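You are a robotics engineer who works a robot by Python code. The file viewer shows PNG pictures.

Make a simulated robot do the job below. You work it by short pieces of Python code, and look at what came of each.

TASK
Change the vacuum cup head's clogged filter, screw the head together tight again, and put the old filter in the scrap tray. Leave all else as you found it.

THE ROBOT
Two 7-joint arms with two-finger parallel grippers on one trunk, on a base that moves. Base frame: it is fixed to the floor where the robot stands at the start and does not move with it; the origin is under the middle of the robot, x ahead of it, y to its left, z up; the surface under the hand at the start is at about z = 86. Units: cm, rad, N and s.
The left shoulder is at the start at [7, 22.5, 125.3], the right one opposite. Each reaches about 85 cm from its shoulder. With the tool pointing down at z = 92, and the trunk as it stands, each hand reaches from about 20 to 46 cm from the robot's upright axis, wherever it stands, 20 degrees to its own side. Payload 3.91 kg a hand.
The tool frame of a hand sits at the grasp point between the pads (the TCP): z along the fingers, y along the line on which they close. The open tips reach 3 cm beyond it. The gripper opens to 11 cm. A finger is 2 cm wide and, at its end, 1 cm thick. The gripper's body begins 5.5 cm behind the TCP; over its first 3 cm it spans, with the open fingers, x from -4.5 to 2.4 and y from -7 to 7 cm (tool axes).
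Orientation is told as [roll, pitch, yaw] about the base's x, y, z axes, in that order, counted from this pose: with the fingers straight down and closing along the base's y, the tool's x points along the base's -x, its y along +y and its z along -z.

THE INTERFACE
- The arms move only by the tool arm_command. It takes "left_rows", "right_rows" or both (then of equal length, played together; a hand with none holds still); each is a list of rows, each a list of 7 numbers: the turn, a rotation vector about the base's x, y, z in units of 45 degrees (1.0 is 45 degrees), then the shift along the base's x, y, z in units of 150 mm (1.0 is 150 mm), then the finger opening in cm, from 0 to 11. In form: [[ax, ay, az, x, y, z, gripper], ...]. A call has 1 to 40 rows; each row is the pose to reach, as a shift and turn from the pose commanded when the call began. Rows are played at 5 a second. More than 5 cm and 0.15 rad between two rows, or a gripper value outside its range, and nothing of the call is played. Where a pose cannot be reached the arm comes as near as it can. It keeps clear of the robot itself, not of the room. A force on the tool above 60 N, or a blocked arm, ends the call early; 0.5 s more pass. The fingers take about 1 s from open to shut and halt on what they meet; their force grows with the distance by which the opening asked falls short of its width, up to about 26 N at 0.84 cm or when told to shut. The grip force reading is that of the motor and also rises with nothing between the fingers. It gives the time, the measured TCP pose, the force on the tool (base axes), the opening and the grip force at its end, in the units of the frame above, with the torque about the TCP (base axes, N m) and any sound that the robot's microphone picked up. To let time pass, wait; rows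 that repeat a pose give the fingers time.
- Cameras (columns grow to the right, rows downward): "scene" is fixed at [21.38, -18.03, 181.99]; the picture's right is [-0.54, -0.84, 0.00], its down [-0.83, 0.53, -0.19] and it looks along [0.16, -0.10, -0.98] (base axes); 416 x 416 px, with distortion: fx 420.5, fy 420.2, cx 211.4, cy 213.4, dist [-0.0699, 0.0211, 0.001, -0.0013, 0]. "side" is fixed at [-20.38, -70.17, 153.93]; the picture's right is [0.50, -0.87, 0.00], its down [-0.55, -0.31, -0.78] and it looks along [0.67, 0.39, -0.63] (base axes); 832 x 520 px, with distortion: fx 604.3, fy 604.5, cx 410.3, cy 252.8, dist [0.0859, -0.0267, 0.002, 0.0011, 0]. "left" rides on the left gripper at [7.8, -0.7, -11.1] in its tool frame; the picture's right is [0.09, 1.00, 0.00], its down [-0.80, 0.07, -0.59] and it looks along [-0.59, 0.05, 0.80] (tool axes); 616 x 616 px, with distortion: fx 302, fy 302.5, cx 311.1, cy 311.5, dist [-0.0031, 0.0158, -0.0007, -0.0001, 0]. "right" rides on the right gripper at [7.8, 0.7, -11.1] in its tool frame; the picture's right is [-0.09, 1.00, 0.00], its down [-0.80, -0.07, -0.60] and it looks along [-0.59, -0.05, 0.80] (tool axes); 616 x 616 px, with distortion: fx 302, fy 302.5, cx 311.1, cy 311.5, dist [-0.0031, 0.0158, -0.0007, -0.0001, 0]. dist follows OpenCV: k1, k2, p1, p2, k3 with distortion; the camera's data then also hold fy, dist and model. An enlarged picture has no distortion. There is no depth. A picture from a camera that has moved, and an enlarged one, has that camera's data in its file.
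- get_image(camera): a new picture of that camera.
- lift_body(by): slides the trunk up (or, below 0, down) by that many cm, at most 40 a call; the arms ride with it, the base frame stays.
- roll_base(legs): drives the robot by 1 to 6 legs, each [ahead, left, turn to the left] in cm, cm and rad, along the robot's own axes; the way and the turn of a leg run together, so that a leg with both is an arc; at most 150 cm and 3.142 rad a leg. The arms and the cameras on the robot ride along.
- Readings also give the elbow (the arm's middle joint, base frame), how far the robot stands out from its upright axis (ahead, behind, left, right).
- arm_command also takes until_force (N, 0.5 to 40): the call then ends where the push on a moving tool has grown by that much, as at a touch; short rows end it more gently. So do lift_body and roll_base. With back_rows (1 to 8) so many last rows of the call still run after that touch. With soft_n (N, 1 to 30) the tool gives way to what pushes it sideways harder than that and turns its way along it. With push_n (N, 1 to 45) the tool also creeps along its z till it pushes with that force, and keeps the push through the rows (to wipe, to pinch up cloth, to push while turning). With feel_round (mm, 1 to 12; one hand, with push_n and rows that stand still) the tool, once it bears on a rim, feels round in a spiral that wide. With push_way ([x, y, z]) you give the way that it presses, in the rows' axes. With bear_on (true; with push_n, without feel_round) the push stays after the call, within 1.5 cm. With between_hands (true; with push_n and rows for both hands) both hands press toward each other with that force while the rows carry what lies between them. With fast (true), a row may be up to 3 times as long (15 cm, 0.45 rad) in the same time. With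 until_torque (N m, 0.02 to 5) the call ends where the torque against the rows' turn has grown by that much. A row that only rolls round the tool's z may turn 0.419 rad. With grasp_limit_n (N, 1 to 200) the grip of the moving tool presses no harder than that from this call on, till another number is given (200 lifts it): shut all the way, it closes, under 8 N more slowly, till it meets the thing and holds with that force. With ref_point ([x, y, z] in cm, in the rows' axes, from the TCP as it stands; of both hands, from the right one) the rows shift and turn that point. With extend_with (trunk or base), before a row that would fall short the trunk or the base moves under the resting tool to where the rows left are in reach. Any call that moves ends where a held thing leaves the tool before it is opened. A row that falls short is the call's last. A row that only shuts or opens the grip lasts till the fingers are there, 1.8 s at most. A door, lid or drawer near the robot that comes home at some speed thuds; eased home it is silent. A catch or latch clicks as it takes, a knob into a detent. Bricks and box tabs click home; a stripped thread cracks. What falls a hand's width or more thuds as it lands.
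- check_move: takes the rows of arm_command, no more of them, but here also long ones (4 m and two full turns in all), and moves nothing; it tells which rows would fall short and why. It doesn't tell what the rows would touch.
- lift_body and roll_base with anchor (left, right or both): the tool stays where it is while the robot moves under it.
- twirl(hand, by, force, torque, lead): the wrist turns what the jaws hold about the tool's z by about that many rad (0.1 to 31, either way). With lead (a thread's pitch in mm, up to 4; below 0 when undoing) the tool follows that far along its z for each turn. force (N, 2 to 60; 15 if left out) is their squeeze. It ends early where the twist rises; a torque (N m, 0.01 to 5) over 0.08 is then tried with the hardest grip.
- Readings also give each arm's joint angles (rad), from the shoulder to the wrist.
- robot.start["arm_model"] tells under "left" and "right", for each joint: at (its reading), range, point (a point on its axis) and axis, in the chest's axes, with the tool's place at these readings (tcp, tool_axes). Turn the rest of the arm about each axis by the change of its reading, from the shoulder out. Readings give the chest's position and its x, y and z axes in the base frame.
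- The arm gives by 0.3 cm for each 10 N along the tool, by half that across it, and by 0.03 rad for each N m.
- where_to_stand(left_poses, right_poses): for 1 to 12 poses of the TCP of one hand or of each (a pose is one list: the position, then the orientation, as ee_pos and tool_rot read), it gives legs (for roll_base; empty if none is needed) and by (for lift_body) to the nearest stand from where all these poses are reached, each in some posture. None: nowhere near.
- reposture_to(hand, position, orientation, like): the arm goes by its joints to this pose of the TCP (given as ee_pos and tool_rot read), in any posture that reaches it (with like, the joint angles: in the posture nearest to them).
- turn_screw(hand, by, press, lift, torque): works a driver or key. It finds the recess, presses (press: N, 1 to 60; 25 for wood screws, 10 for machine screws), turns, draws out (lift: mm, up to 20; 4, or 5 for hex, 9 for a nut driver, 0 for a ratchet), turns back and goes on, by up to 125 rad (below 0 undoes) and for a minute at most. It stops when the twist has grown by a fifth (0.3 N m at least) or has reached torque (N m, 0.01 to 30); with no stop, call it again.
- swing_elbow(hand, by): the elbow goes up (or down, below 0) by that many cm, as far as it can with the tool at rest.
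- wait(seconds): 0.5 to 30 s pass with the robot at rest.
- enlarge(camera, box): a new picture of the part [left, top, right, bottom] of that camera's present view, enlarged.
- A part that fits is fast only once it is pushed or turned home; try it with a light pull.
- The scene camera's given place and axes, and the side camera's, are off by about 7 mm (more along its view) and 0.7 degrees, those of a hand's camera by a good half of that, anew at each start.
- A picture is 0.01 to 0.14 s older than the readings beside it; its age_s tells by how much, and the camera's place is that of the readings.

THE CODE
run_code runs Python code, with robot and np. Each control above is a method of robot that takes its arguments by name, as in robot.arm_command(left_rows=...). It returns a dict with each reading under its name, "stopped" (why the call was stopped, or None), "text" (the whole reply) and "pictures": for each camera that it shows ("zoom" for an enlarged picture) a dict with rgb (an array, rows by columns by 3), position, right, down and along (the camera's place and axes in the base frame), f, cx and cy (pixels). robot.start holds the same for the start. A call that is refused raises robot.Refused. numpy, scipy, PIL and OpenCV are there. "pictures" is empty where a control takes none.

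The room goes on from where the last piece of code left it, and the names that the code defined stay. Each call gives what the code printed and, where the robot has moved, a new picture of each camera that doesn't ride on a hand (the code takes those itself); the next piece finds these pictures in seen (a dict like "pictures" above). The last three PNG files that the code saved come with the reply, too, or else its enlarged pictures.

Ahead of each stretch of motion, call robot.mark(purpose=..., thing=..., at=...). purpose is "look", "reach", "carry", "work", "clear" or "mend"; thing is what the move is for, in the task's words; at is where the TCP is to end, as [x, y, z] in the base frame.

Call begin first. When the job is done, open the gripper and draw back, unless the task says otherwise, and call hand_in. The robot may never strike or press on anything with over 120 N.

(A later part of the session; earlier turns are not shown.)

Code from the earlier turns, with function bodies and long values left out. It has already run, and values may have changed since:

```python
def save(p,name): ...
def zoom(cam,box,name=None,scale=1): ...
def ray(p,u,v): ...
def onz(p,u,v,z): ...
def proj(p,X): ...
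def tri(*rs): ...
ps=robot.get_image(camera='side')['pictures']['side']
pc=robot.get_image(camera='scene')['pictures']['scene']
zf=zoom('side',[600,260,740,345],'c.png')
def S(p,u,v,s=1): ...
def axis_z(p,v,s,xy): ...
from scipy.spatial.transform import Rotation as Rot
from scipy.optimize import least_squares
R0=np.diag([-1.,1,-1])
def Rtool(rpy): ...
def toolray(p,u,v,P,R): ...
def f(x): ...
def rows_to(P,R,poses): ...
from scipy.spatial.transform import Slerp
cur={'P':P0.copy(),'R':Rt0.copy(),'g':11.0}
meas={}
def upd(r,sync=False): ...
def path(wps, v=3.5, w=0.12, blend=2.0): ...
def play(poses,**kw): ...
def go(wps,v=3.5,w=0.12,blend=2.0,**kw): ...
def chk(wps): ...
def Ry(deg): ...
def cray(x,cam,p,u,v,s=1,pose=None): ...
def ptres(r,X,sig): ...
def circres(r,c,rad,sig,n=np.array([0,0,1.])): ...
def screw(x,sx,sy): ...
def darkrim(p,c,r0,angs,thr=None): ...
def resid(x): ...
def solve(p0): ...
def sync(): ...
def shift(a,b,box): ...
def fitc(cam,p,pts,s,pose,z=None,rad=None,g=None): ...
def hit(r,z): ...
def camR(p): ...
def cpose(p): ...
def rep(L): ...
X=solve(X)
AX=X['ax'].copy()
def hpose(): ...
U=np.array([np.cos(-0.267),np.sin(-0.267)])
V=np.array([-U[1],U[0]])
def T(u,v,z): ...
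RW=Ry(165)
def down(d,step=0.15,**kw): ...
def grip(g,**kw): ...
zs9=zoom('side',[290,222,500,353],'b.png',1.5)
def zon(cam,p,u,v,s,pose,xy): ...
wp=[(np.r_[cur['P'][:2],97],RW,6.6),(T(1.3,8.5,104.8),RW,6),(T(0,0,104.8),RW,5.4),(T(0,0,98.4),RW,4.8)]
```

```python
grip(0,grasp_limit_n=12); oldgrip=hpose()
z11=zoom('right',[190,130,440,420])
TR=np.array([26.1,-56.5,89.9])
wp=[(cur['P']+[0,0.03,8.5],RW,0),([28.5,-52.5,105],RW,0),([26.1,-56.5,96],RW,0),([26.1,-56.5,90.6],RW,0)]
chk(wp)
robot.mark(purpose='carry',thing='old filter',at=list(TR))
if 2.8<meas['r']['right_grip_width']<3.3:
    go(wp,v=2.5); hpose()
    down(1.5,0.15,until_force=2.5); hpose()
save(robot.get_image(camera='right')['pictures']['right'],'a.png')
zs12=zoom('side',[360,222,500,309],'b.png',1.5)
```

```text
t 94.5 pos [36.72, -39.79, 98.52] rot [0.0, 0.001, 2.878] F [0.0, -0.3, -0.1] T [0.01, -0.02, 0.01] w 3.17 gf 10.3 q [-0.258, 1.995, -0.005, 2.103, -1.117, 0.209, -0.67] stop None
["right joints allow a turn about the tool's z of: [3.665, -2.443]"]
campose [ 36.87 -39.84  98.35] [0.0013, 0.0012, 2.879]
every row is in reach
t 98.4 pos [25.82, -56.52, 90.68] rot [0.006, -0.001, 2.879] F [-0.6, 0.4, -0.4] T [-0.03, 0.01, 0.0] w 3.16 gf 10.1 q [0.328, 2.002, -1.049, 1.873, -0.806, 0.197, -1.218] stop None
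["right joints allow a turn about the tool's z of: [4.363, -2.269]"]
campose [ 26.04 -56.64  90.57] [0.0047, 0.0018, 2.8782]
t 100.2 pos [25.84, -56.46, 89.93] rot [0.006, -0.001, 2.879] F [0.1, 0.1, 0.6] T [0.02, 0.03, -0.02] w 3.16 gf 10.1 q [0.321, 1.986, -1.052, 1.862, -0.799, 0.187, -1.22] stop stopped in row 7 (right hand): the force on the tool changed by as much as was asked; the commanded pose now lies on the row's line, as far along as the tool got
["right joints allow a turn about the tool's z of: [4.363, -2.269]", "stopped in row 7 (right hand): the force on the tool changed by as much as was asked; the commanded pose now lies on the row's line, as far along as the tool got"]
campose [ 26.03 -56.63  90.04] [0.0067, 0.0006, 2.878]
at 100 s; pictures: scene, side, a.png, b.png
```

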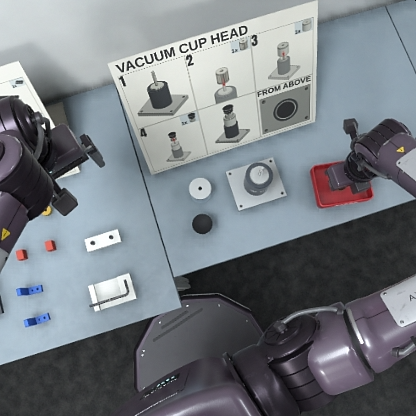

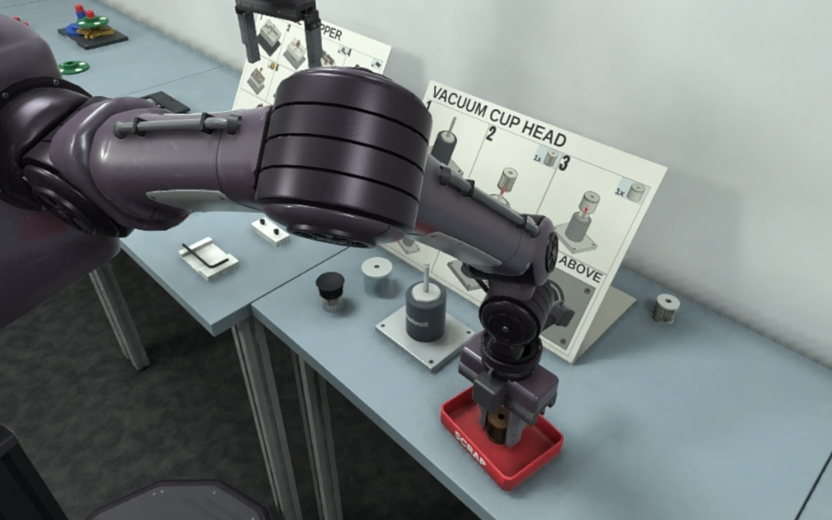

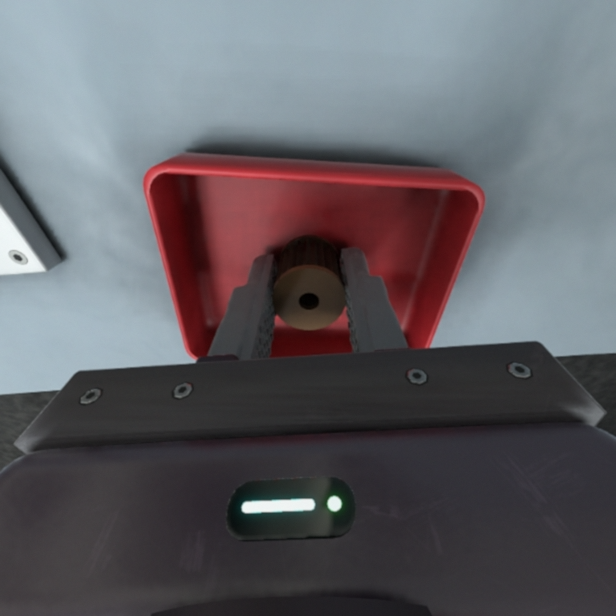

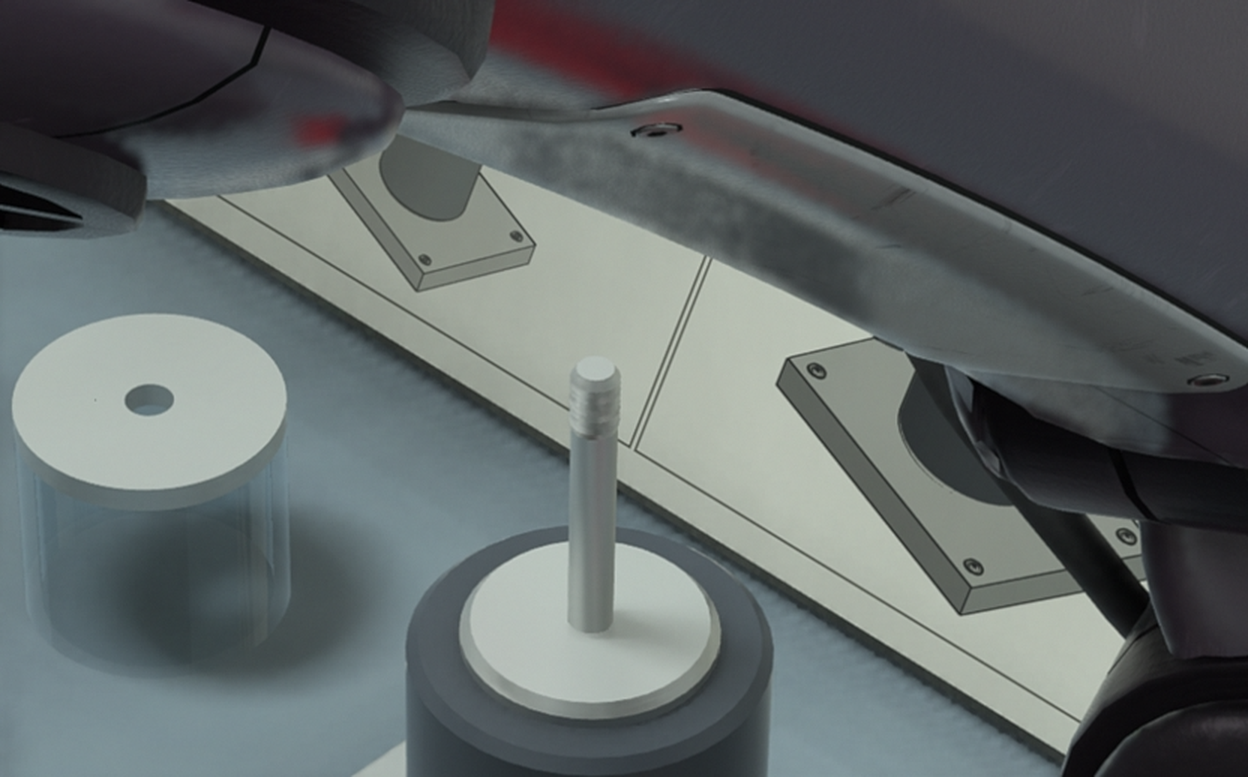

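```python
def uvz(P): P=np.array(P);return np.array([(P[...,:2]-AX)@U,(P[...,:2]-AX)@V,P[...,2]]).T
zk=zoom('side',[540,150,740,375],'a.png',1.5)
zk2=zoom('side',[300,90,440,200],'b.png',1)
TZ=85.95
SP=hit(cray(X,'sc',zf,411,248),TZ+3.6); print('spare',SP,uvz(SP))
print(fitc('sc',zf,[(344,236),(478,262),(390,205),(430,292),(365,272),(455,224)],1,None,z=TZ+3.6))
print('flap corner',uvz(hit(cray(X,'sc',zf,224,238),TZ+.2)),uvz(hit(cray(X,'sc',zf,0,466),TZ+.2)))
print('front corner',uvz(hit(cray(X,'sc',ps,572,361),TZ+.2)))
ct=tri(cray(X,'sc',ps,667,168),cray(X,'cc',pc,318,2));print('top',ct,uvz(ct[0]))
print('wall',uvz(hit(cray(X,'sc',zf,130,37),TZ)),uvz(hit(cray(X,'sc',zf,830,388),TZ)))
print('left corner',uvz(hit(cray(X,'sc',ps,373,240),TZ+.2)))
def Rtilt(al,ta):  # heading al from U toward V, tilt ta from the vertical, camera on top
    return Rot.from_euler('z',np.radians(al)-0.267).as_matrix()@Rot.from_euler('y',-np.radians(ta)).as_matrix()@Ry(180)
import itertools
def handpts(g):
    B=[((-1,1),(-g/2-1,g/2+1),(0.5,3)),((-1.1,1.1),(-g/2-1.6,g/2+1.6),(-5.5,0.5)),((-2.4,2.4),(-5.8,5.8),(-11.5,-5.5)),((-5.5,0),(-2.3,2.3),(-10,-5.5)),((6,10.5),(-1.8,3.2),(-14,-10)),((-4,4),(-4.5,4.5),(-23,-12))]
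    return np.array([c for b in B for c in itertools.product(*b)])
for ta in (35,45,55,65):
  for al in (10,20,30,40):
    R=Rtilt(al,ta); P=np.r_[SP[:2],TZ+2.3]-1.6*R[:,2]
    H=uvz(P+handpts(5)@R.T)
    t=robot.check_move(right_rows=rows_to(cur['P'],cur['R'],[([27,-60,100],RW,5),(P-R[:,2]*8,R,5),(P,R,5)]))['text']
    print(ta,al,'umax %.1f vmax %.1f zmin %.1f'%(H[:,0].max(),H[:,1].max(),H[:,2].min()),t[:330])
```

```text
spare [ 58.88 -70.13  89.55] [ 29.2  -23.5   89.55]
(array([ 58.88, -70.12,  89.55,   1.64]), 0.052)
flap corner [ 30.08 -18.66  86.15] [ 18.48 -18.96  86.15]
front corner [ 11.3  -18.84  86.15]
top (array([ 56.33, -64.56, 112.57]), [0.1, 0.1]) [ 25.27 -18.8  112.57]
wall [ 36.09 -12.4   85.95] [ 36.21 -32.38  85.95]
left corner [10.18 23.36 86.15]
35 10 umax 31.7 vmax -18.1 zmin 86.5 every row is in reach
35 20 umax 32.1 vmax -18.8 zmin 86.5 every row is in reach
35 30 umax 32.5 vmax -19.5 zmin 86.5 right hand would fall short: row 3 (row 3: the arm is stretched; short by 3.9 cm and 0.0 rad; the last pose is in reach with the trunk moved by -10.0 cm; with extend_with the robot looks for a place from which the rows are in reach)
35 40 umax 32.7 vmax -19.8 zmin 86.5 right hand would fall short: row 2, 3 (row 2: the arm is stretched; short by 1.2 cm and 0.035 rad; no clear posture reaches the last pose from here; it does with the base 7.1 cm ahead and -7.1 to the left; with extend_with the robot looks for a place from which the rows are in reach)
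45 10 umax 31.5 vmax -18.4 zmin 86.6 every row is in reach
45 20 umax 32.0 vmax -19.2 zmin 86.6 every row is in reach
45 30 umax 32.4 vmax -19.6 zmin 86.6 right hand would fall short: row 3 (row 3: the arm is stretched; short by 3.0 cm and 0.0 rad; the last pose is in reach with the trunk moved by -5.0 cm; with extend_with the robot looks for a place from which the rows are in reach)
45 40 umax 32.8 vmax -19.7 zmin 86.6 right hand would fall short: row 2, 3 (row 2: the arm is stretched; short by 1.5 cm and 0.052 rad; the last pose is in reach with the trunk moved by -20.0 cm; with extend_with the robot looks for a place from which the rows are in reach)
55 10 umax 31.5 vmax -18.6 zmin 86.6 every row is in reach
55 20 umax 32.0 vmax -19.6 zmin 86.6 every row is in reach
55 30 umax 32.4 vmax -19.6 zmin 86.6 right hand would fall short: row 3 (row 3: the arm is stretched; short by 3.5 cm and 0.0 rad; the last pose is in reach with the trunk moved by -5.0 cm; with extend_with the robot looks for a place from which the rows are in reach)
55 40 umax 32.8 vmax -19.7 zmin 86.6 right hand would fall short: row 2, 3 (row 2: the arm is stretched; short by 2.0 cm and 0.087 rad; the last pose is in reach with the trunk moved by -20.0 cm; with extend_with the robot looks for a place from which the rows are in reach)
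65 10 umax 31.5 vmax -18.7 zmin 86.3 every row is in reach
65 20 umax 32.0 vmax -19.6 zmin 86.3 every row is in reach
65 30 umax 32.4 vmax -19.6 zmin 86.3 right hand would fall short: row 3 (row 3: the arm is stretched; short by 5.8 cm and 0.0 rad; the last pose is in reach with the trunk moved by -10.0 cm; with extend_with the robot looks for a place from which the rows are in reach)
65 40 umax 32.7 vmax -19.7 zmin 86.3 right hand would fall short: row 2, 3 (row 2: the arm is stretched; short by 2.7 cm and 0.122 rad; the last pose is in reach with the trunk moved by -20.0 cm; with extend_with the robot looks for a place from which the rows are in reach)
at 100 s; pictures: scene, side, a.png, b.png
```

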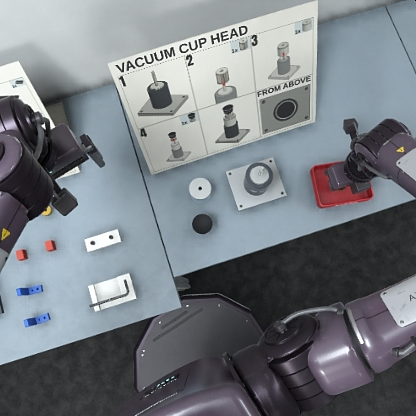

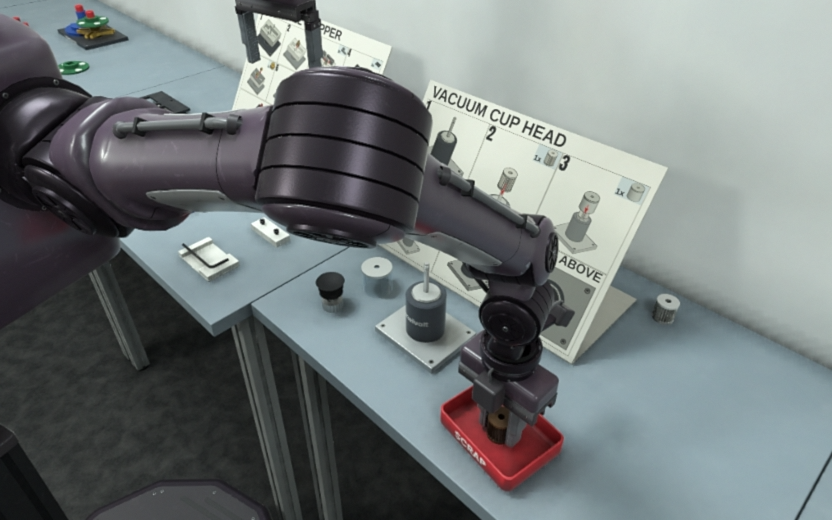

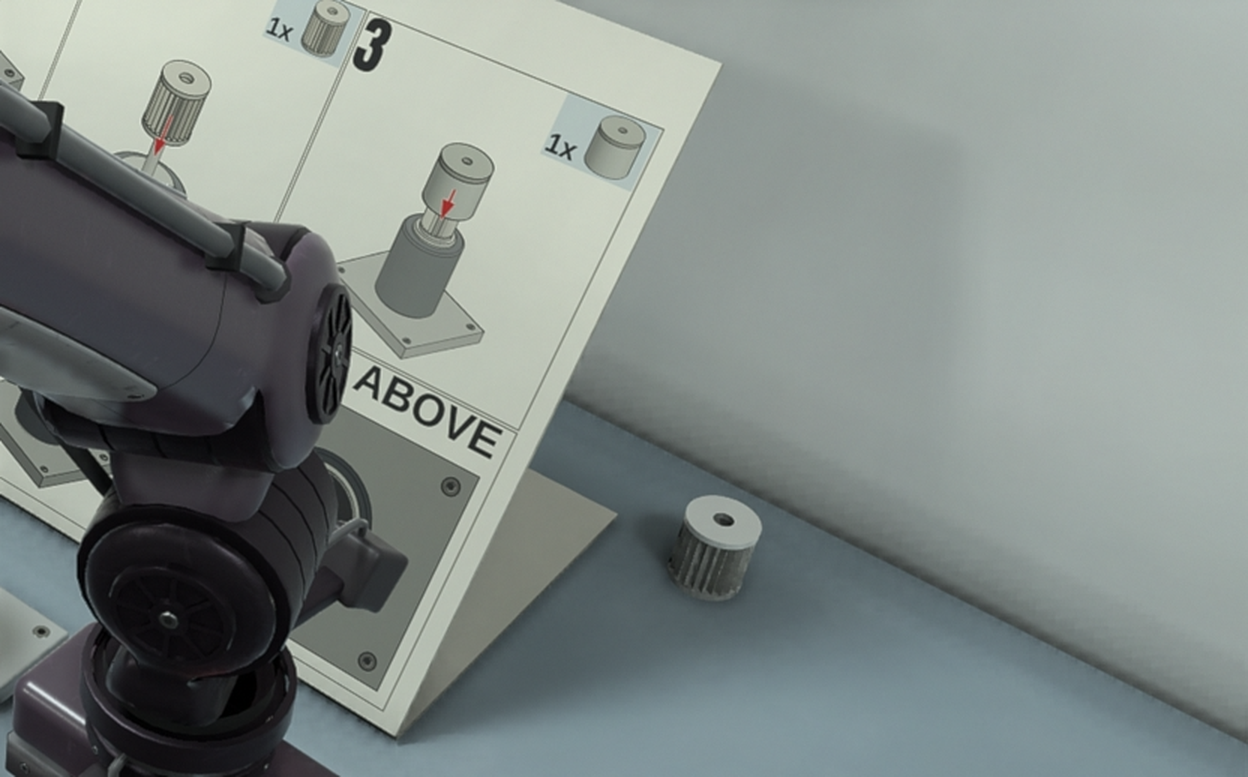

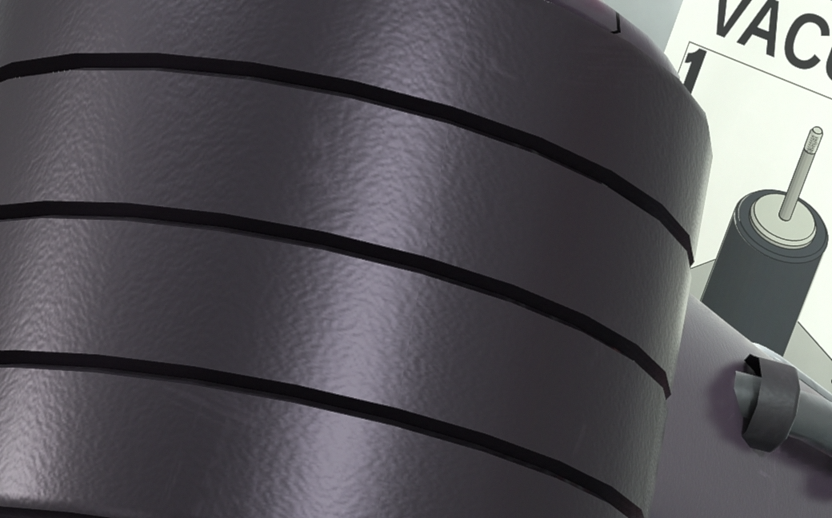

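```python
def handdense(g):
    B=[((-1,1),(-g/2-1,g/2+1),(0.5,3)),((-1.1,1.1),(-g/2-1.6,g/2+1.6),(-5.5,0.5)),((-2.4,2.4),(-5.8,5.8),(-11.5,-5.5)),((-5.5,0),(-2.3,2.3),(-10,-5.5)),((3,10.5),(-1.8,3.2),(-14.5,-10)),((-4,4),(-4.5,4.5),(-23,-12))]
    return np.array([c for b in B for c in itertools.product(*[np.linspace(l,h,7) for l,h in b])])
def cardclear(P,R,g):
    H=uvz(P+handdense(g)@R.T); a=np.array([11.3,86.1]);b=np.array([25.3,112.6]); q=H[:,[0,2]]
    t=np.clip((q-a)@(b-a)/((b-a)@(b-a)),0,1); d=np.linalg.norm(q-a-t[:,None]*(b-a),axis=1); dv=np.maximum(-18.8-H[:,1],0)
    return np.hypot(d,dv).min(),H[:,1].max()
sync()
RS=Rtilt(23,45); PS=np.r_[SP[:2],TZ+2.25]-1.6*RS[:,2]; print(PS,uvz(PS))
Rm=Slerp([0,1],Rot.from_matrix([RW,RS]))
wpS=[(np.r_[cur['P'][:2],96.5],RW,5.0),(T(6,-30,101),Rm(0.6).as_matrix(),5.2),(T(18,-29.3,99),RS,5.2),(PS-5.5*RS[:,2],RS,5.2)]
print([np.round(cardclear(p,R,5.2),1).tolist() for p,R,g in path(wpS+[(PS,RS,5.2)],v=2.5)])
chk(wpS+[(PS,RS,5.2)]); chk(wpS+[(PS+[0.6,-0.6,0],RS,5.2)])
for al in (23,35,50,65):
    RH=Rtilt(al,45); PH=np.r_[AX,94.75+2.25]-1.6*RH[:,2]
    print(al,robot.check_move(right_rows=rows_to(cur['P'],cur['R'],wpS+[(PS,RS,5),(T(18,-29.3,99),RS,5),(T(2,-26,106),RS,5),(PH+[0,0,8],RH,5),(PH,RH,5)]))['text'])
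```

```text
[ 57.76 -70.28  89.33] [ 28.16 -23.94  89.33]
[[13.1, -13.3], [14.3, -13.3], [15.1, -13.6], [15.4, -14.7], [15.2, -16.3], [14.4, -18.0], [13.4, -19.6], [12.6, -21.3], [12.1, -23.0], [11.5, -24.3], [10.0, -24.7], [8.3, -24.7], [7.0, -24.7], [6.3, -24.8], [6.0, -24.6], [5.4, -23.8], [4.5, -22.8], [3.0, -21.8], [2.7, -20.9], [2.7, -20.2], [2.7, -19.7], [2.8, -19.5]]
every row is in reach
right hand would fall short: row 17 (row 17: joint 4 at its end (1 is at the shoulder); short by 0.8 cm and 0.0 rad; the last pose is in reach with the trunk moved by -5.0 cm; with extend_with the robot looks for a place from which the rows are in reach)
23 every row is in reach
35 every row is in reach
50 every row is in reach
65 every row is in reach
at 100 s; pictures: scene, side
```

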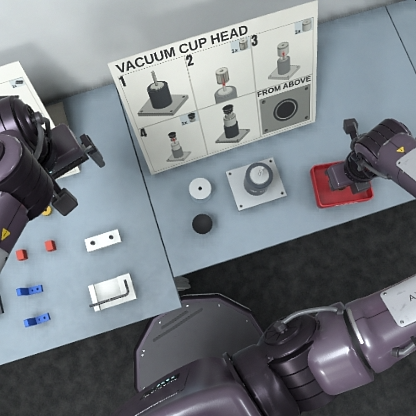

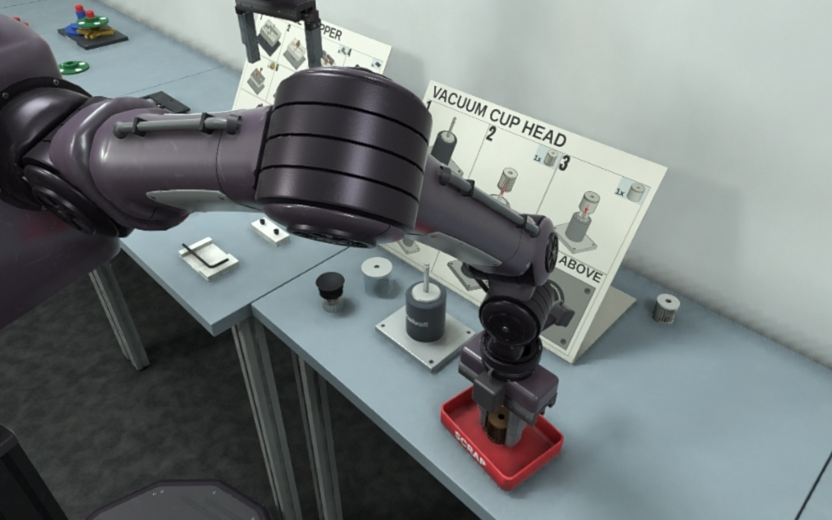

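```python
robot.mark(purpose='clear',thing='old filter',at=[26.05,-56.6,96.5])
grip(5.0)
robot.mark(purpose='reach',thing='new filter',at=list(PS))
wp=[(np.r_[cur['P'][:2],97],RW,5.0),(T(6,-30,104.5),Rm(0.6).as_matrix(),5.2),(T(18,-29.3,106),RS,5.2)]
print(min(cardclear(p,R,5.2)[0] for p,R,g in path(wp))); chk(wp)
go(wp); 
upd(robot.lift_body(by=-7),True); hpose(); sync()
pa=robot.get_image(camera='right')['pictures']['right']; save(pa,'a.png'); print(meas['r']['right_elbow'],meas['r']['chest position'],uvz(meas['P']))
```

```text
t 101.0 pos [25.9, -56.44, 89.95] rot [0.006, -0.003, 2.879] F [0.2, 0.3, -0.4] T [0.01, -0.02, 0.01] w 4.97 gf 0.2 q [0.319, 1.984, -1.051, 1.862, -0.801, 0.187, -1.218] stop None
["right joints allow a turn about the tool's z of: [4.363, -2.269]"]
6.301604469374586
every row is in reach
t 104.7 pos [46.43, -72.63, 105.83] rot [-0.009, 0.778, -3.012] F [0.4, -0.4, 0.2] T [-0.03, 0.01, 0.01] w 5.25 gf 0.1 q [0.243, 1.778, -0.648, 1.091, -0.476, 0.716, -1.778] stop None
["right joints allow a turn about the tool's z of: [5.061, -2.793]"]
t 106.1 pos [46.24, -72.49, 98.94] rot [-0.007, 0.78, -3.012] F [-0.7, 0.5, 0.2] T [0.04, 0.0, 0.01] w 5.25 gf 0.0 q [0.279, 1.77, -0.653, 1.086, -0.517, 0.707, -1.81] stop None
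campose [ 46.47 -72.57  98.97] [-0.0078, 0.7838, -3.0099]
[7.15, -51.89, 123.57] [0.29, -0.48, 118.35] [ 17.87 -29.12  98.97]
at 106 s; pictures: scene, side, a.png
```

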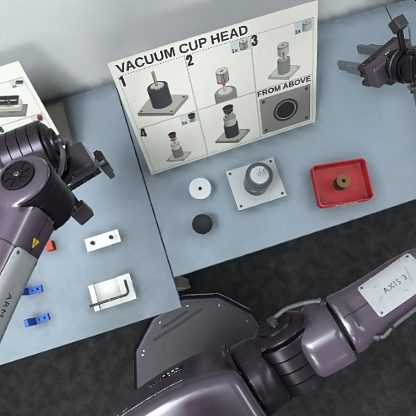

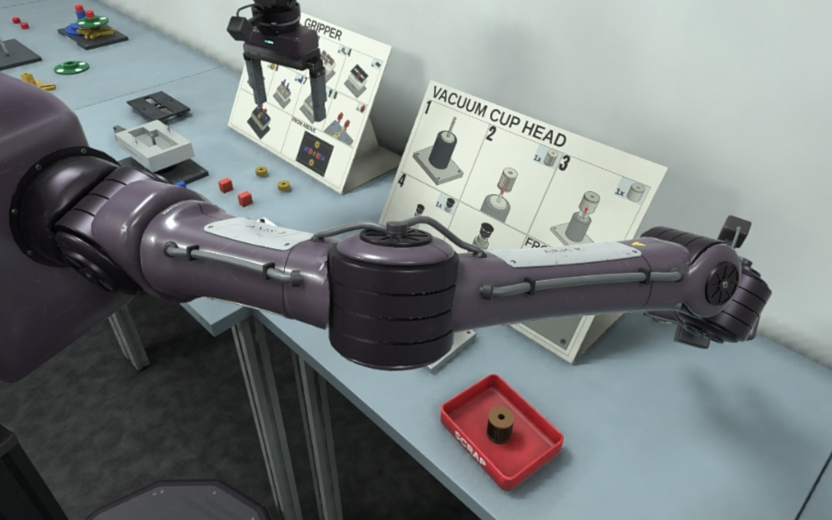

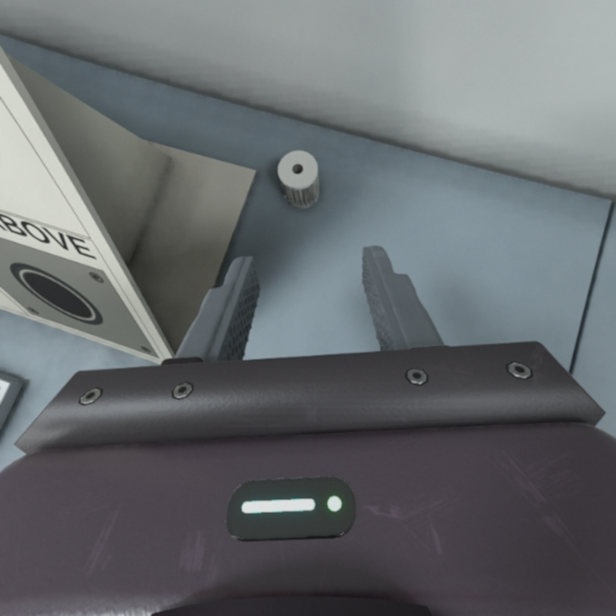

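```python
za=zoom('right',[240,125,350,235],'a.png',1.5)
poa=cpose(za)
print(hit(cray(X,'hc',pa,298,169,1,poa),TZ+3.6),SP, tri(cray(X,'hc',pa,298,169,1,poa),cray(X,'sc',zf,411,248)))
print('flap',uvz(hit(cray(X,'hc',pa,256,170,1,poa),TZ+.2)))
for u,v in ((0,48),(170,352)):
    o,d=cray(X,'hc',pa,u,v,1,poa); n=np.r_[-U*26.5,14.0]; q=o+d*((T(11.3,0,86.1)-o)@n)/(d@n); print('edge',uvz(q))
```

```text
[ 58.88 -70.1   89.55] [ 58.88 -70.13  89.55] (array([ 58.85, -70.12,  89.58]), [0.01, 0.01])
flap [ 29.97 -18.59  86.15]
edge [ 21.15 -19.22 104.74]
edge [ 11.87 -17.9   87.18]
at 106 s; pictures: a.png
```

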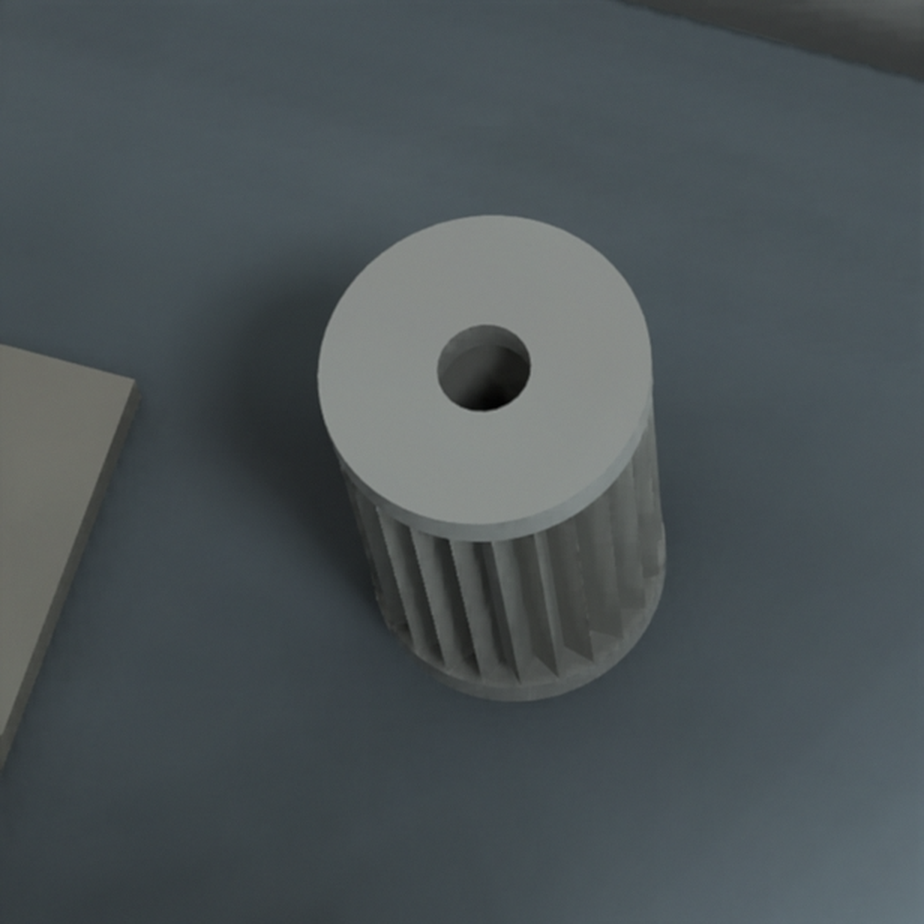

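```python
wp=[(PS-5.5*RS[:,2],RS,5.2),(PS,RS,4.8)]
chk(wp)
go(wp,v=2.0); hpose()
save(robot.get_image(camera='right')['pictures']['right'],'b.png')
zb=zoom('right',[240,200,380,340],'a.png',1.5)
```

```text
right hand would fall short: row 5, 6 (row 5: joint 1 at its end (1 is at the shoulder); short by 2.2 cm and 0.0 rad; another posture of the arm reaches the last pose; with extend_with the robot looks for a place from which the rows are in reach)
t 108.8 pos [55.38, -70.51, 91.53] rot [-0.002, 0.791, -3.011] F [-0.3, -1.0, -0.1] T [-0.03, 0.0, -0.02] w 4.97 gf 0.0 q [-1.121, 1.929, 0.183, 0.846, 0.213, 0.681, -1.187] stop None
['right hand out of reach, approached as far as the arm can: row 8 (row 8: joint 1 at its end (1 is at the shoulder); short by 1.5 cm and 0.0 rad)', "right joints allow a turn about the tool's z of: [4.189, -1.745]"]
campose [ 55.42 -70.51  91.65] [-0.0005, 0.7915, -3.0111]
at 109 s; pictures: scene, side, b.png, a.png
```

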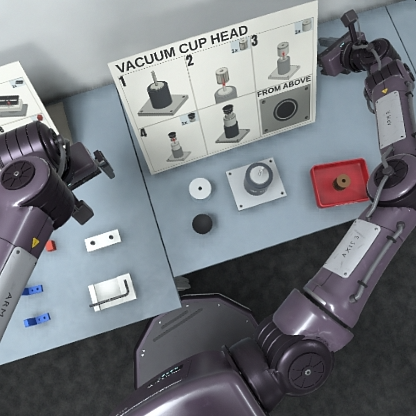

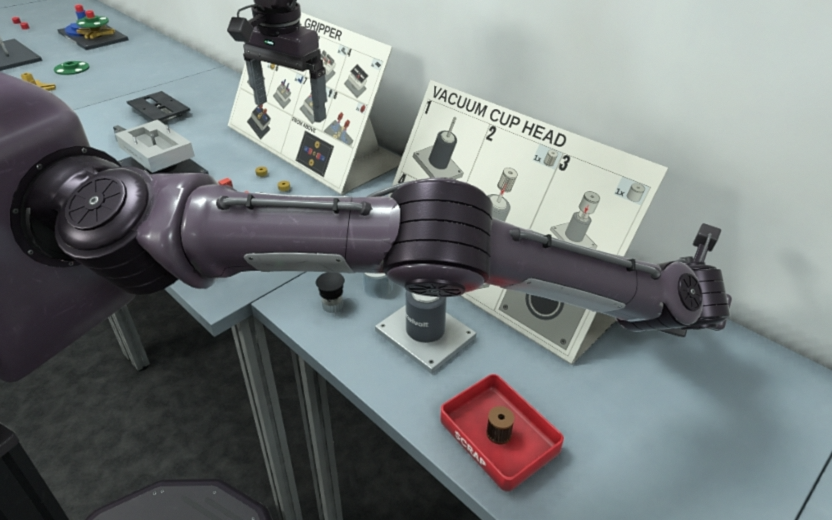

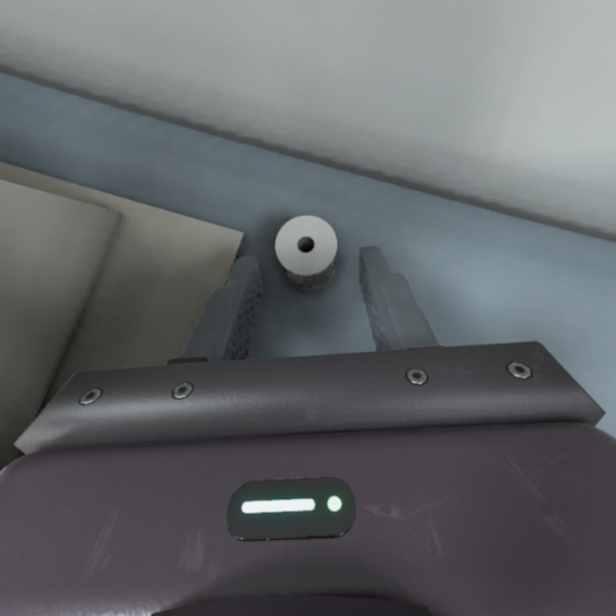

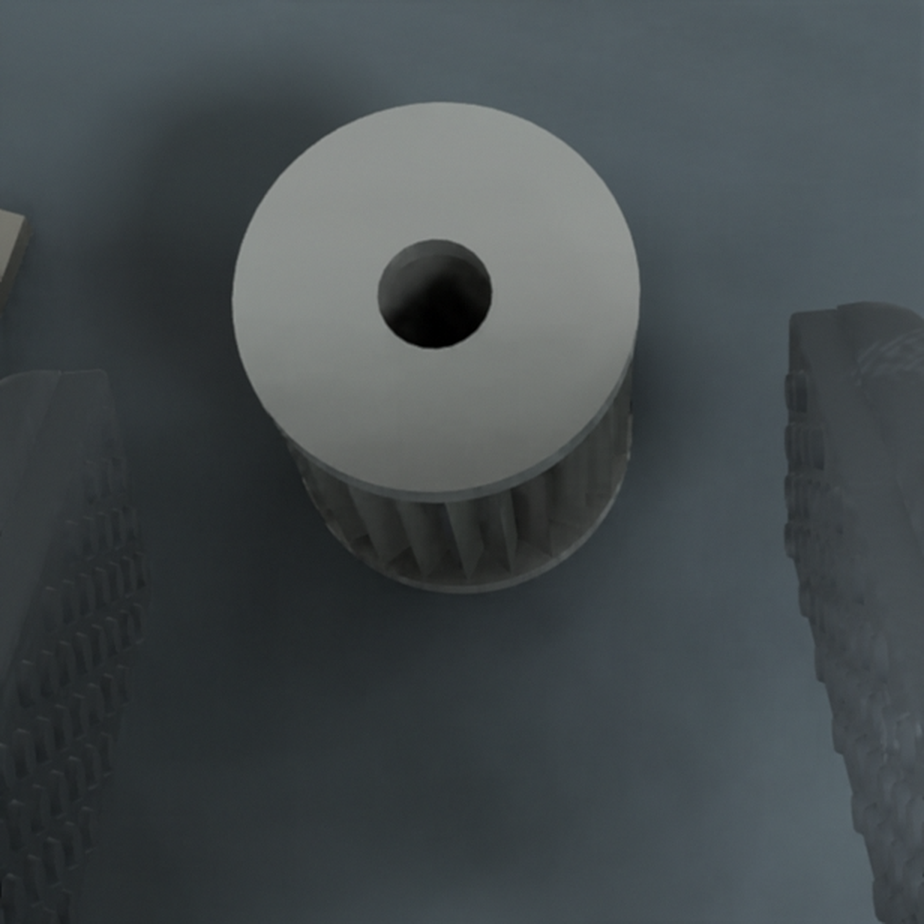

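```python
print(meas['r']['text'])
sync(); cur['g']=4.97
chk([(PS,RS,4.8)])
M=robot.start['arm_model']['right']
def fk(q,r):
    R=np.eye(3);t=np.zeros(3);pts=[]
    for i in range(7):
        a=np.array(M['axis'][i]);p=np.array(M['point'][i]);Ri=Rot.from_rotvec(a*(q[i]-M['at'][i])).as_matrix()
        pts.append(R@p+t); t=t+R@(p-Ri@p);R=R@Ri
    C=np.array(r['chest axes']).T;c=np.array(r['chest position'])
    return c+C@(R@np.array(M['tcp'])+t),C@R@np.array(M['tool_axes']).T,[c+C@p for p in pts]
rr=meas['r'];q=np.array(rr['right_joint angles']);print(fk(q,rr)[0],fk(q,rr)[2])
def ik(P,R,q0,j1):
    def f(x):
        p,Rr,_=fk(np.r_[j1,x],rr); return np.r_[p-P,30*Rot.from_matrix(Rr@R.T).as_rotvec()]
    s=least_squares(f,q0[1:]); return np.r_[j1,s.x],s.cost
for P in (meas['P'],PS):
    q0=q.copy()
    for j1 in (-1.1,-0.9,-0.7,-0.5,-0.3,0,0.3,0.6,0.9):
        q0,c=ik(P,RS,q0,j1); print(q0,round(c,3),fk(q0,rr)[2][3],fk(q0,rr)[2][4])
```

```text
clock: 108.8
left_ee_pos: [48.97, -7.5, 113.06]
left_tool_rot: [0.002, 0.003, -0.001]
left_contact_force: [0.1, 0.0, 0.1]
left_torque: [0.02, -0.02, -0.01]
left_grip_width: 11.0
left_gripper_force: 0.0
left_joint angles: [2.599, -0.22, -2.367, 1.365, -0.62, 1.169, -2.951]
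left_elbow: [23.17, 14.56, 142.56]
right_ee_pos: [55.38, -70.51, 91.53]
right_tool_rot: [-0.002, 0.791, -3.011]
right_contact_force: [-0.3, -1.0, -0.1]
right_torque: [-0.03, 0.0, -0.02]
right_grip_width: 4.97
right_gripper_force: 0.0
right_joint angles: [-1.121, 1.929, 0.183, 0.846, 0.213, 0.681, -1.187]
right_elbow: [17.45, -50.54, 121.62]
right hand out of reach, approached as far as the arm can: row 8 (row 8: joint 1 at its end (1 is at the shoulder); short by 1.5 cm and 0.0 rad)
right joints allow a turn about the tool's z of: [4.189, -1.745]
trunk travel left (down, up): [-67.9, 26.1]
robot x, y, heading: [0.13, 0.14, -0.003]
stands out: [58.6, 26.5, 28.7, 77.6]
chest position: [0.58, -0.36, 118.37]
chest axes: [[1.0, 0.0, -0.0037], [0.0, 1.0, 0.0033], [0.0037, -0.0033, 1.0]]
right hand would fall short: row 1, 2, 3 (row 1: joint 1 at its end (1 is at the shoulder); short by 0.9 cm and 0.0 rad; another posture of the arm reaches the last pose; with extend_with the robot looks for a place from which the rows are in reach)
[ 55.21 -70.29  91.93] [array([  7.21, -15.57, 118.37]), array([  7.21, -22.57, 118.36]), array([ 10.06, -31.  , 119.72]), array([ 17.85, -50.54, 121.27]), array([ 35.9 , -68.35, 108.11]), array([ 41.8 , -72.  , 105.29]), array([ 45.68, -71.5 , 101.42])]
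[-1.1   1.93  0.17  0.86  0.2   0.68 -1.2 ] 0.158 [ 17.77 -50.54 121.48] [ 35.93 -68.19 108.26]
[-0.9   1.89  0.05  0.98  0.09  0.62 -1.29] 1.785 [ 16.02 -50.98 122.76] [ 35.25 -67.26 109.31]
[-0.7   1.83 -0.02  1.07 -0.05  0.58 -1.43] 5.025 [ 13.73 -51.56 122.95] [ 34.4  -66.55 110.16]
[-0.5   1.74 -0.07  1.13 -0.21  0.53 -1.59] 8.761 [ 11.39 -52.14 121.81] [ 33.57 -66.21 110.58]
[-0.3   1.64 -0.1   1.14 -0.38  0.47 -1.76] 11.311 [  9.65 -52.51 119.49] [ 33.06 -66.24 110.57]
[ 0.    1.47 -0.13  1.09 -0.65  0.36 -2.03] 10.795 [  9.19 -52.37 114.94] [ 33.3  -66.97 110.28]
[ 0.3   1.3  -0.13  0.93 -0.91  0.21 -2.3 ] 6.464 [ 11.52 -51.42 111.08] [ 34.34 -68.57 110.16]
[ 0.6   1.16 -0.07  0.68 -1.12 -0.   -2.59] 2.24 [ 15.75 -49.95 109.37] [ 35.2  -70.87 109.88]
[ 0.9   0.94  0.67  0.29 -1.1  -0.84 -3.31] 0.0 [ 21.2  -47.56 109.22] [ 34.62 -72.38 104.77]
[-1.1   1.96  0.13  0.91  0.22  0.58 -1.16] 3.947 [ 18.59 -50.17 121.88] [ 36.89 -66.65 107.4 ]
[-0.9   1.91  0.04  1.04  0.1   0.54 -1.28] 9.377 [ 16.36 -50.82 123.03] [ 35.88 -65.8  108.51]
[-0.7   1.83 -0.01  1.13 -0.05  0.5  -1.43] 16.28 [ 13.6  -51.61 122.8 ] [ 34.67 -65.28 109.19]
[-0.5   1.71 -0.05  1.18 -0.21  0.45 -1.6 ] 22.294 [ 10.97 -52.28 121.03] [ 33.6  -65.12 109.24]
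[-0.3   1.59 -0.08  1.18 -0.38  0.4  -1.79] 24.968 [  9.21 -52.56 118.03] [ 33.06 -65.26 108.78]
[ 0.    1.39 -0.1   1.1  -0.63  0.29 -2.07] 21.271 [  9.2  -52.06 112.86] [ 33.61 -66.04 107.91]
[ 0.3   1.23 -0.09  0.93 -0.87  0.14 -2.34] 12.588 [ 12.16 -50.72 109.06] [ 35.15 -67.6  107.51]
[ 0.6   1.07 -0.01  0.65 -1.07 -0.09 -2.66] 5.159 [ 16.93 -48.93 107.65] [ 36.36 -69.85 107.05]
[ 0.9   0.77  1.03  0.39 -0.72 -1.11 -3.77] 0.0 [ 23.79 -44.66 106.49] [ 37.79 -69.   101.25]
at 109 s; pictures: scene, side
```

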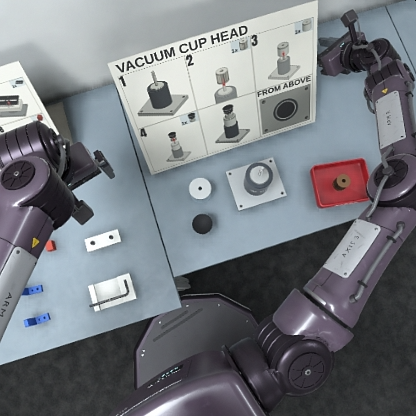

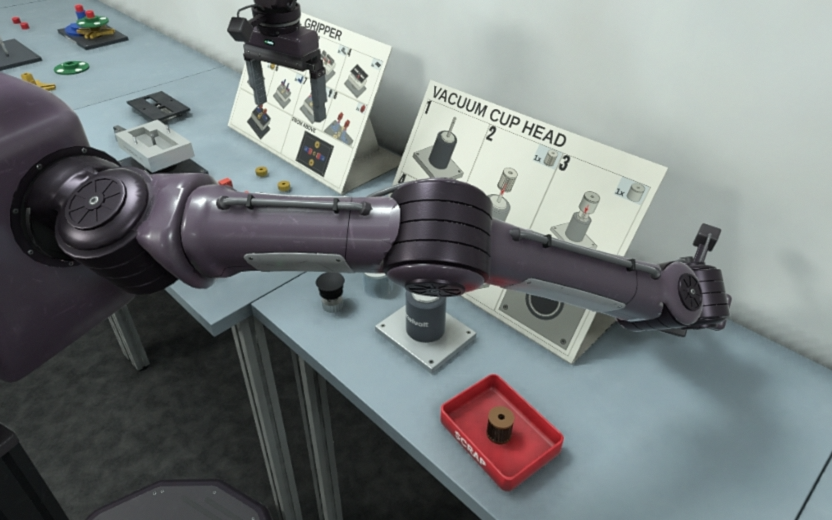

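```python
def ok(wps):
    t=robot.check_move(right_rows=rows_to(cur['P'],cur['R'],path(wps)))['text']; print(t); return t.startswith('every row')
dz=cur['P'][2]-PS[2]
if ok([(PS+[0,0,dz],RS,4.8)]):
    robot.mark(purpose='reach',thing='new filter',at=list(PS))
    upd(robot.lift_body(by=-float(dz)),True); hpose(); sync()
    if ok([(PS,RS,4.97)]): go([(PS,RS,4.97)],v=1.5); hpose()
save(robot.get_image(camera='right')['pictures']['right'],'b.png')
zb=zoom('right',[240,200,380,340],'a.png',1.5)
```

```text
right hand would fall short: row 1, 2, 3 (row 1: joint 1 at its end (1 is at the shoulder); short by 0.6 cm and 0.0 rad; another posture of the arm reaches the last pose; with extend_with the robot looks for a place from which the rows are in reach)
at 109 s; pictures: scene, side, b.png, a.png
```

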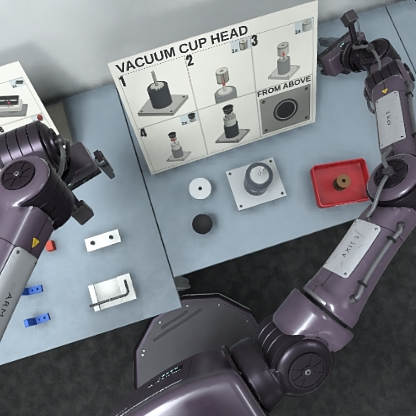

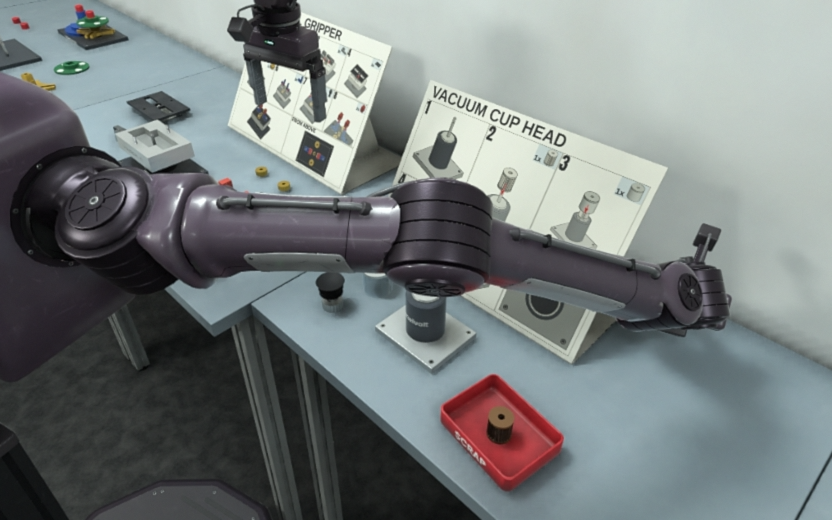

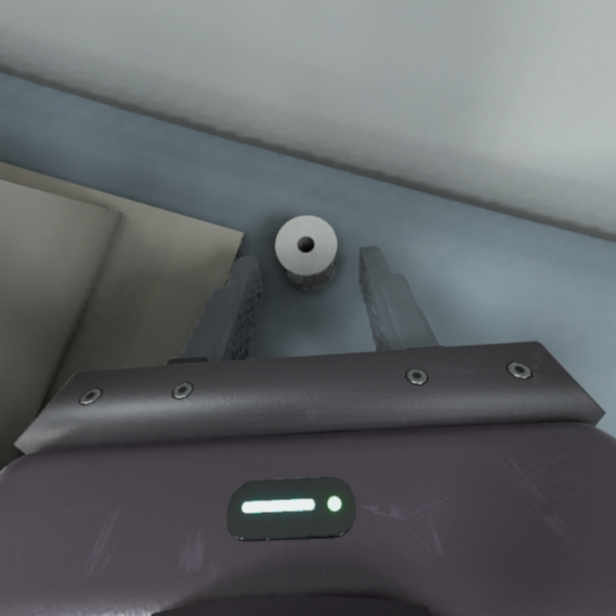

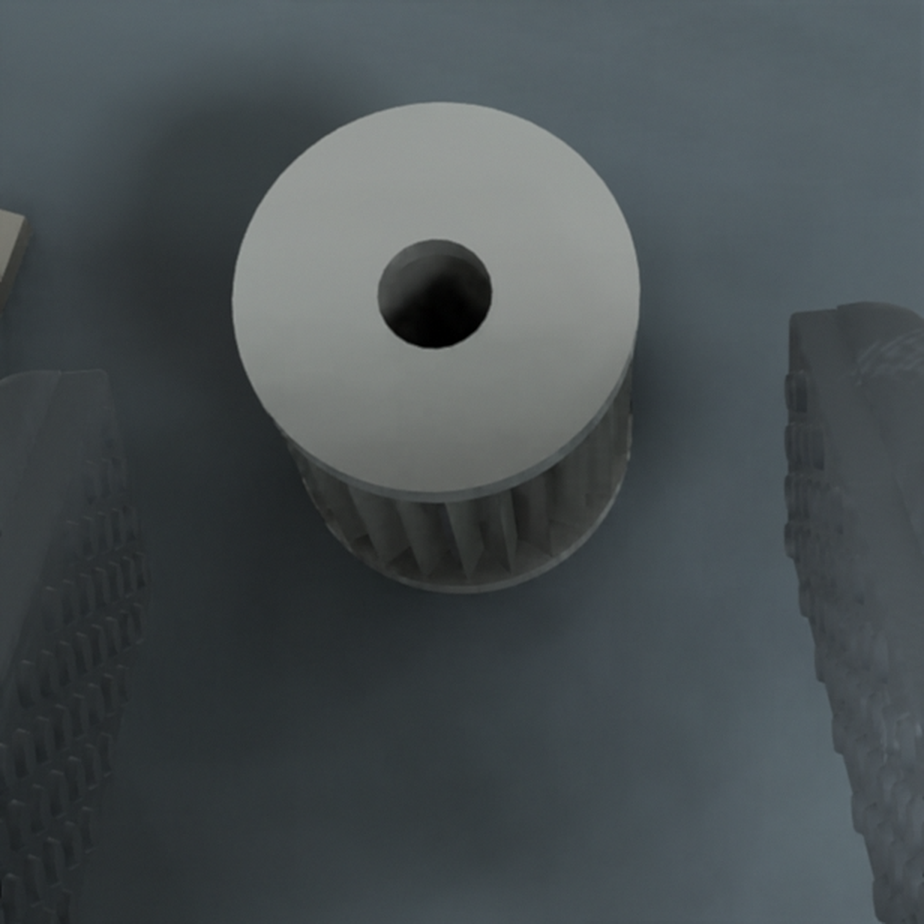

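```python
def short(poses):
    t=robot.check_move(right_rows=rows_to(cur['P'],cur['R'],poses))['text']
    return 'OK' if t.startswith('every') else t[t.find('(')+1:][:90]
for dz_ in (-9,-7,-4,4,7,10,14): print('trunk',-dz_,short([(cur['P']+[0,0,dz_],RS,5),(PS+[0,0,dz_],RS,5)]))
for ta in (40,45,50,55,60):
    for al in (17,20,23):
        R=Rtilt(al,ta); P=np.r_[SP[:2],TZ+2.25]-1.6*R[:,2]
        print(ta,al,np.round(cardclear(P,R,5),1),short([(P,R,5)]),'|',short([(P+[0,0,2.3],R,5)]))
for d in ([-1,0,0],[1,0,0],[0,1,0],[0,-1,0],[0,0,1],[0,0,-1],[0,0,0]): print(d,short([(cur['P']+d,cur['R'],5)]))
print(robot.where_to_stand(right_poses=[list(PS)+list(Rot.from_matrix(RS@R0.T).as_euler('xyz'))])['text'])
```

```text
trunk 9 row 1: joint 1 at its end (1 is at the shoulder); short by 8.9 cm and 0.0 rad; the last po
trunk 7 row 1: joint 1 at its end (1 is at the shoulder); short by 6.9 cm and 0.0 rad; another pos
trunk 4 row 1: joint 1 at its end (1 is at the shoulder); short by 3.9 cm and 0.0 rad; another pos
trunk -4 row 2: joint 1 at its end (1 is at the shoulder); short by 0.7 cm and 0.0 rad; another pos
trunk -7 OK
trunk -10 OK
trunk -14 OK
40 17 [  2.2 -18.7] row 1: joint 1 at its end (1 is at the shoulder); short by 3.2 cm and 0.14 rad; another po | row 1: joint 1 at its end (1 is at the shoulder); short by 0.8 cm and 0.052 rad; another p
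40 20 [  2.5 -19. ] row 1: joint 1 at its end (1 is at the shoulder); short by 3.2 cm and 0.105 rad; another p | row 1: joint 1 at its end (1 is at the shoulder); short by 2.2 cm and 0.087 rad; another p
40 23 [  2.8 -19.2] row 1: joint 1 at its end (1 is at the shoulder); short by 3.3 cm and 0.087 rad; another p | row 1: joint 1 at its end (1 is at the shoulder); short by 2.3 cm and 0.087 rad; another p
45 17 [  2.2 -18.9] row 1: joint 1 at its end (1 is at the shoulder); short by 3.2 cm and 0.105 rad; another p | row 1: joint 1 at its end (1 is at the shoulder); short by 0.9 cm and 0.035 rad; another p
45 20 [  2.5 -19.2] row 1: joint 1 at its end (1 is at the shoulder); short by 3.2 cm and 0.052 rad; another p | row 1: joint 1 at its end (1 is at the shoulder); short by 2.1 cm and 0.052 rad; another p
45 23 [  2.8 -19.5] row 1: joint 1 at its end (1 is at the shoulder); short by 3.3 cm and 0.0 rad; another pos | row 1: joint 1 at its end (1 is at the shoulder); short by 2.3 cm and 0.0 rad; another pos
50 17 [  2.1 -19.1] row 1: joint 1 at its end (1 is at the shoulder); short by 3.2 cm and 0.122 rad; another p | row 1: joint 1 at its end (1 is at the shoulder); short by 1.6 cm and 0.087 rad; another p
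50 20 [  2.5 -19.4] row 1: joint 1 at its end (1 is at the shoulder); short by 3.2 cm and 0.087 rad; another p | row 1: joint 1 at its end (1 is at the shoulder); short by 2.1 cm and 0.087 rad; another p
50 23 [  2.9 -19.6] row 1: joint 1 at its end (1 is at the shoulder); short by 3.3 cm and 0.087 rad; another p | row 1: joint 1 at its end (1 is at the shoulder); short by 2.3 cm and 0.087 rad; another p
55 17 [  2.1 -19.2] row 1: joint 1 at its end (1 is at the shoulder); short by 3.2 cm and 0.192 rad; another p | row 1: joint 1 at its end (1 is at the shoulder); short by 1.7 cm and 0.157 rad; another p
55 20 [  2.6 -19.6] row 1: joint 1 at its end (1 is at the shoulder); short by 3.3 cm and 0.175 rad; another p | row 1: joint 1 at its end (1 is at the shoulder); short by 2.1 cm and 0.157 rad; another p
55 23 [  3.1 -19.6] row 1: joint 1 at its end (1 is at the shoulder); short by 3.3 cm and 0.175 rad; another p | row 1: joint 1 at its end (1 is at the shoulder); short by 2.1 cm and 0.175 rad; another p
60 17 [  2.2 -19.4] row 1: joint 1 at its end (1 is at the shoulder); short by 3.3 cm and 0.262 rad; another p | row 1: joint 1 at its end (1 is at the shoulder); short by 1.9 cm and 0.244 rad; another p
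60 20 [  2.8 -19.6] row 1: joint 1 at its end (1 is at the shoulder); short by 3.3 cm and 0.244 rad; another p | row 1: joint 1 at its end (1 is at the shoulder); short by 2.0 cm and 0.244 rad; another p
60 23 [  3.3 -19.6] row 1: joint 1 at its end (1 is at the shoulder); short by 3.4 cm and 0.244 rad; another p | row 1: joint 1 at its end (1 is at the shoulder); short by 2.1 cm and 0.244 rad; another p
[-1, 0, 0] OK
[1, 0, 0] row 1: joint 1 at its end (1 is at the shoulder); short by 0.9 cm and 0.0 rad; another pos
[0, 1, 0] OK
[0, -1, 0] row 1: joint 1 at its end (1 is at the shoulder); short by 1.0 cm and 0.0 rad; another pos
[0, 0, 1] OK
[0, 0, -1] row 1: joint 1 at its end (1 is at the shoulder); short by 0.9 cm and 0.0 rad; another pos
[0, 0, 0] OK
legs: [[0.0, -22.5, 0.0]]
by: 0.0
at 109 s; pictures: scene, side
```

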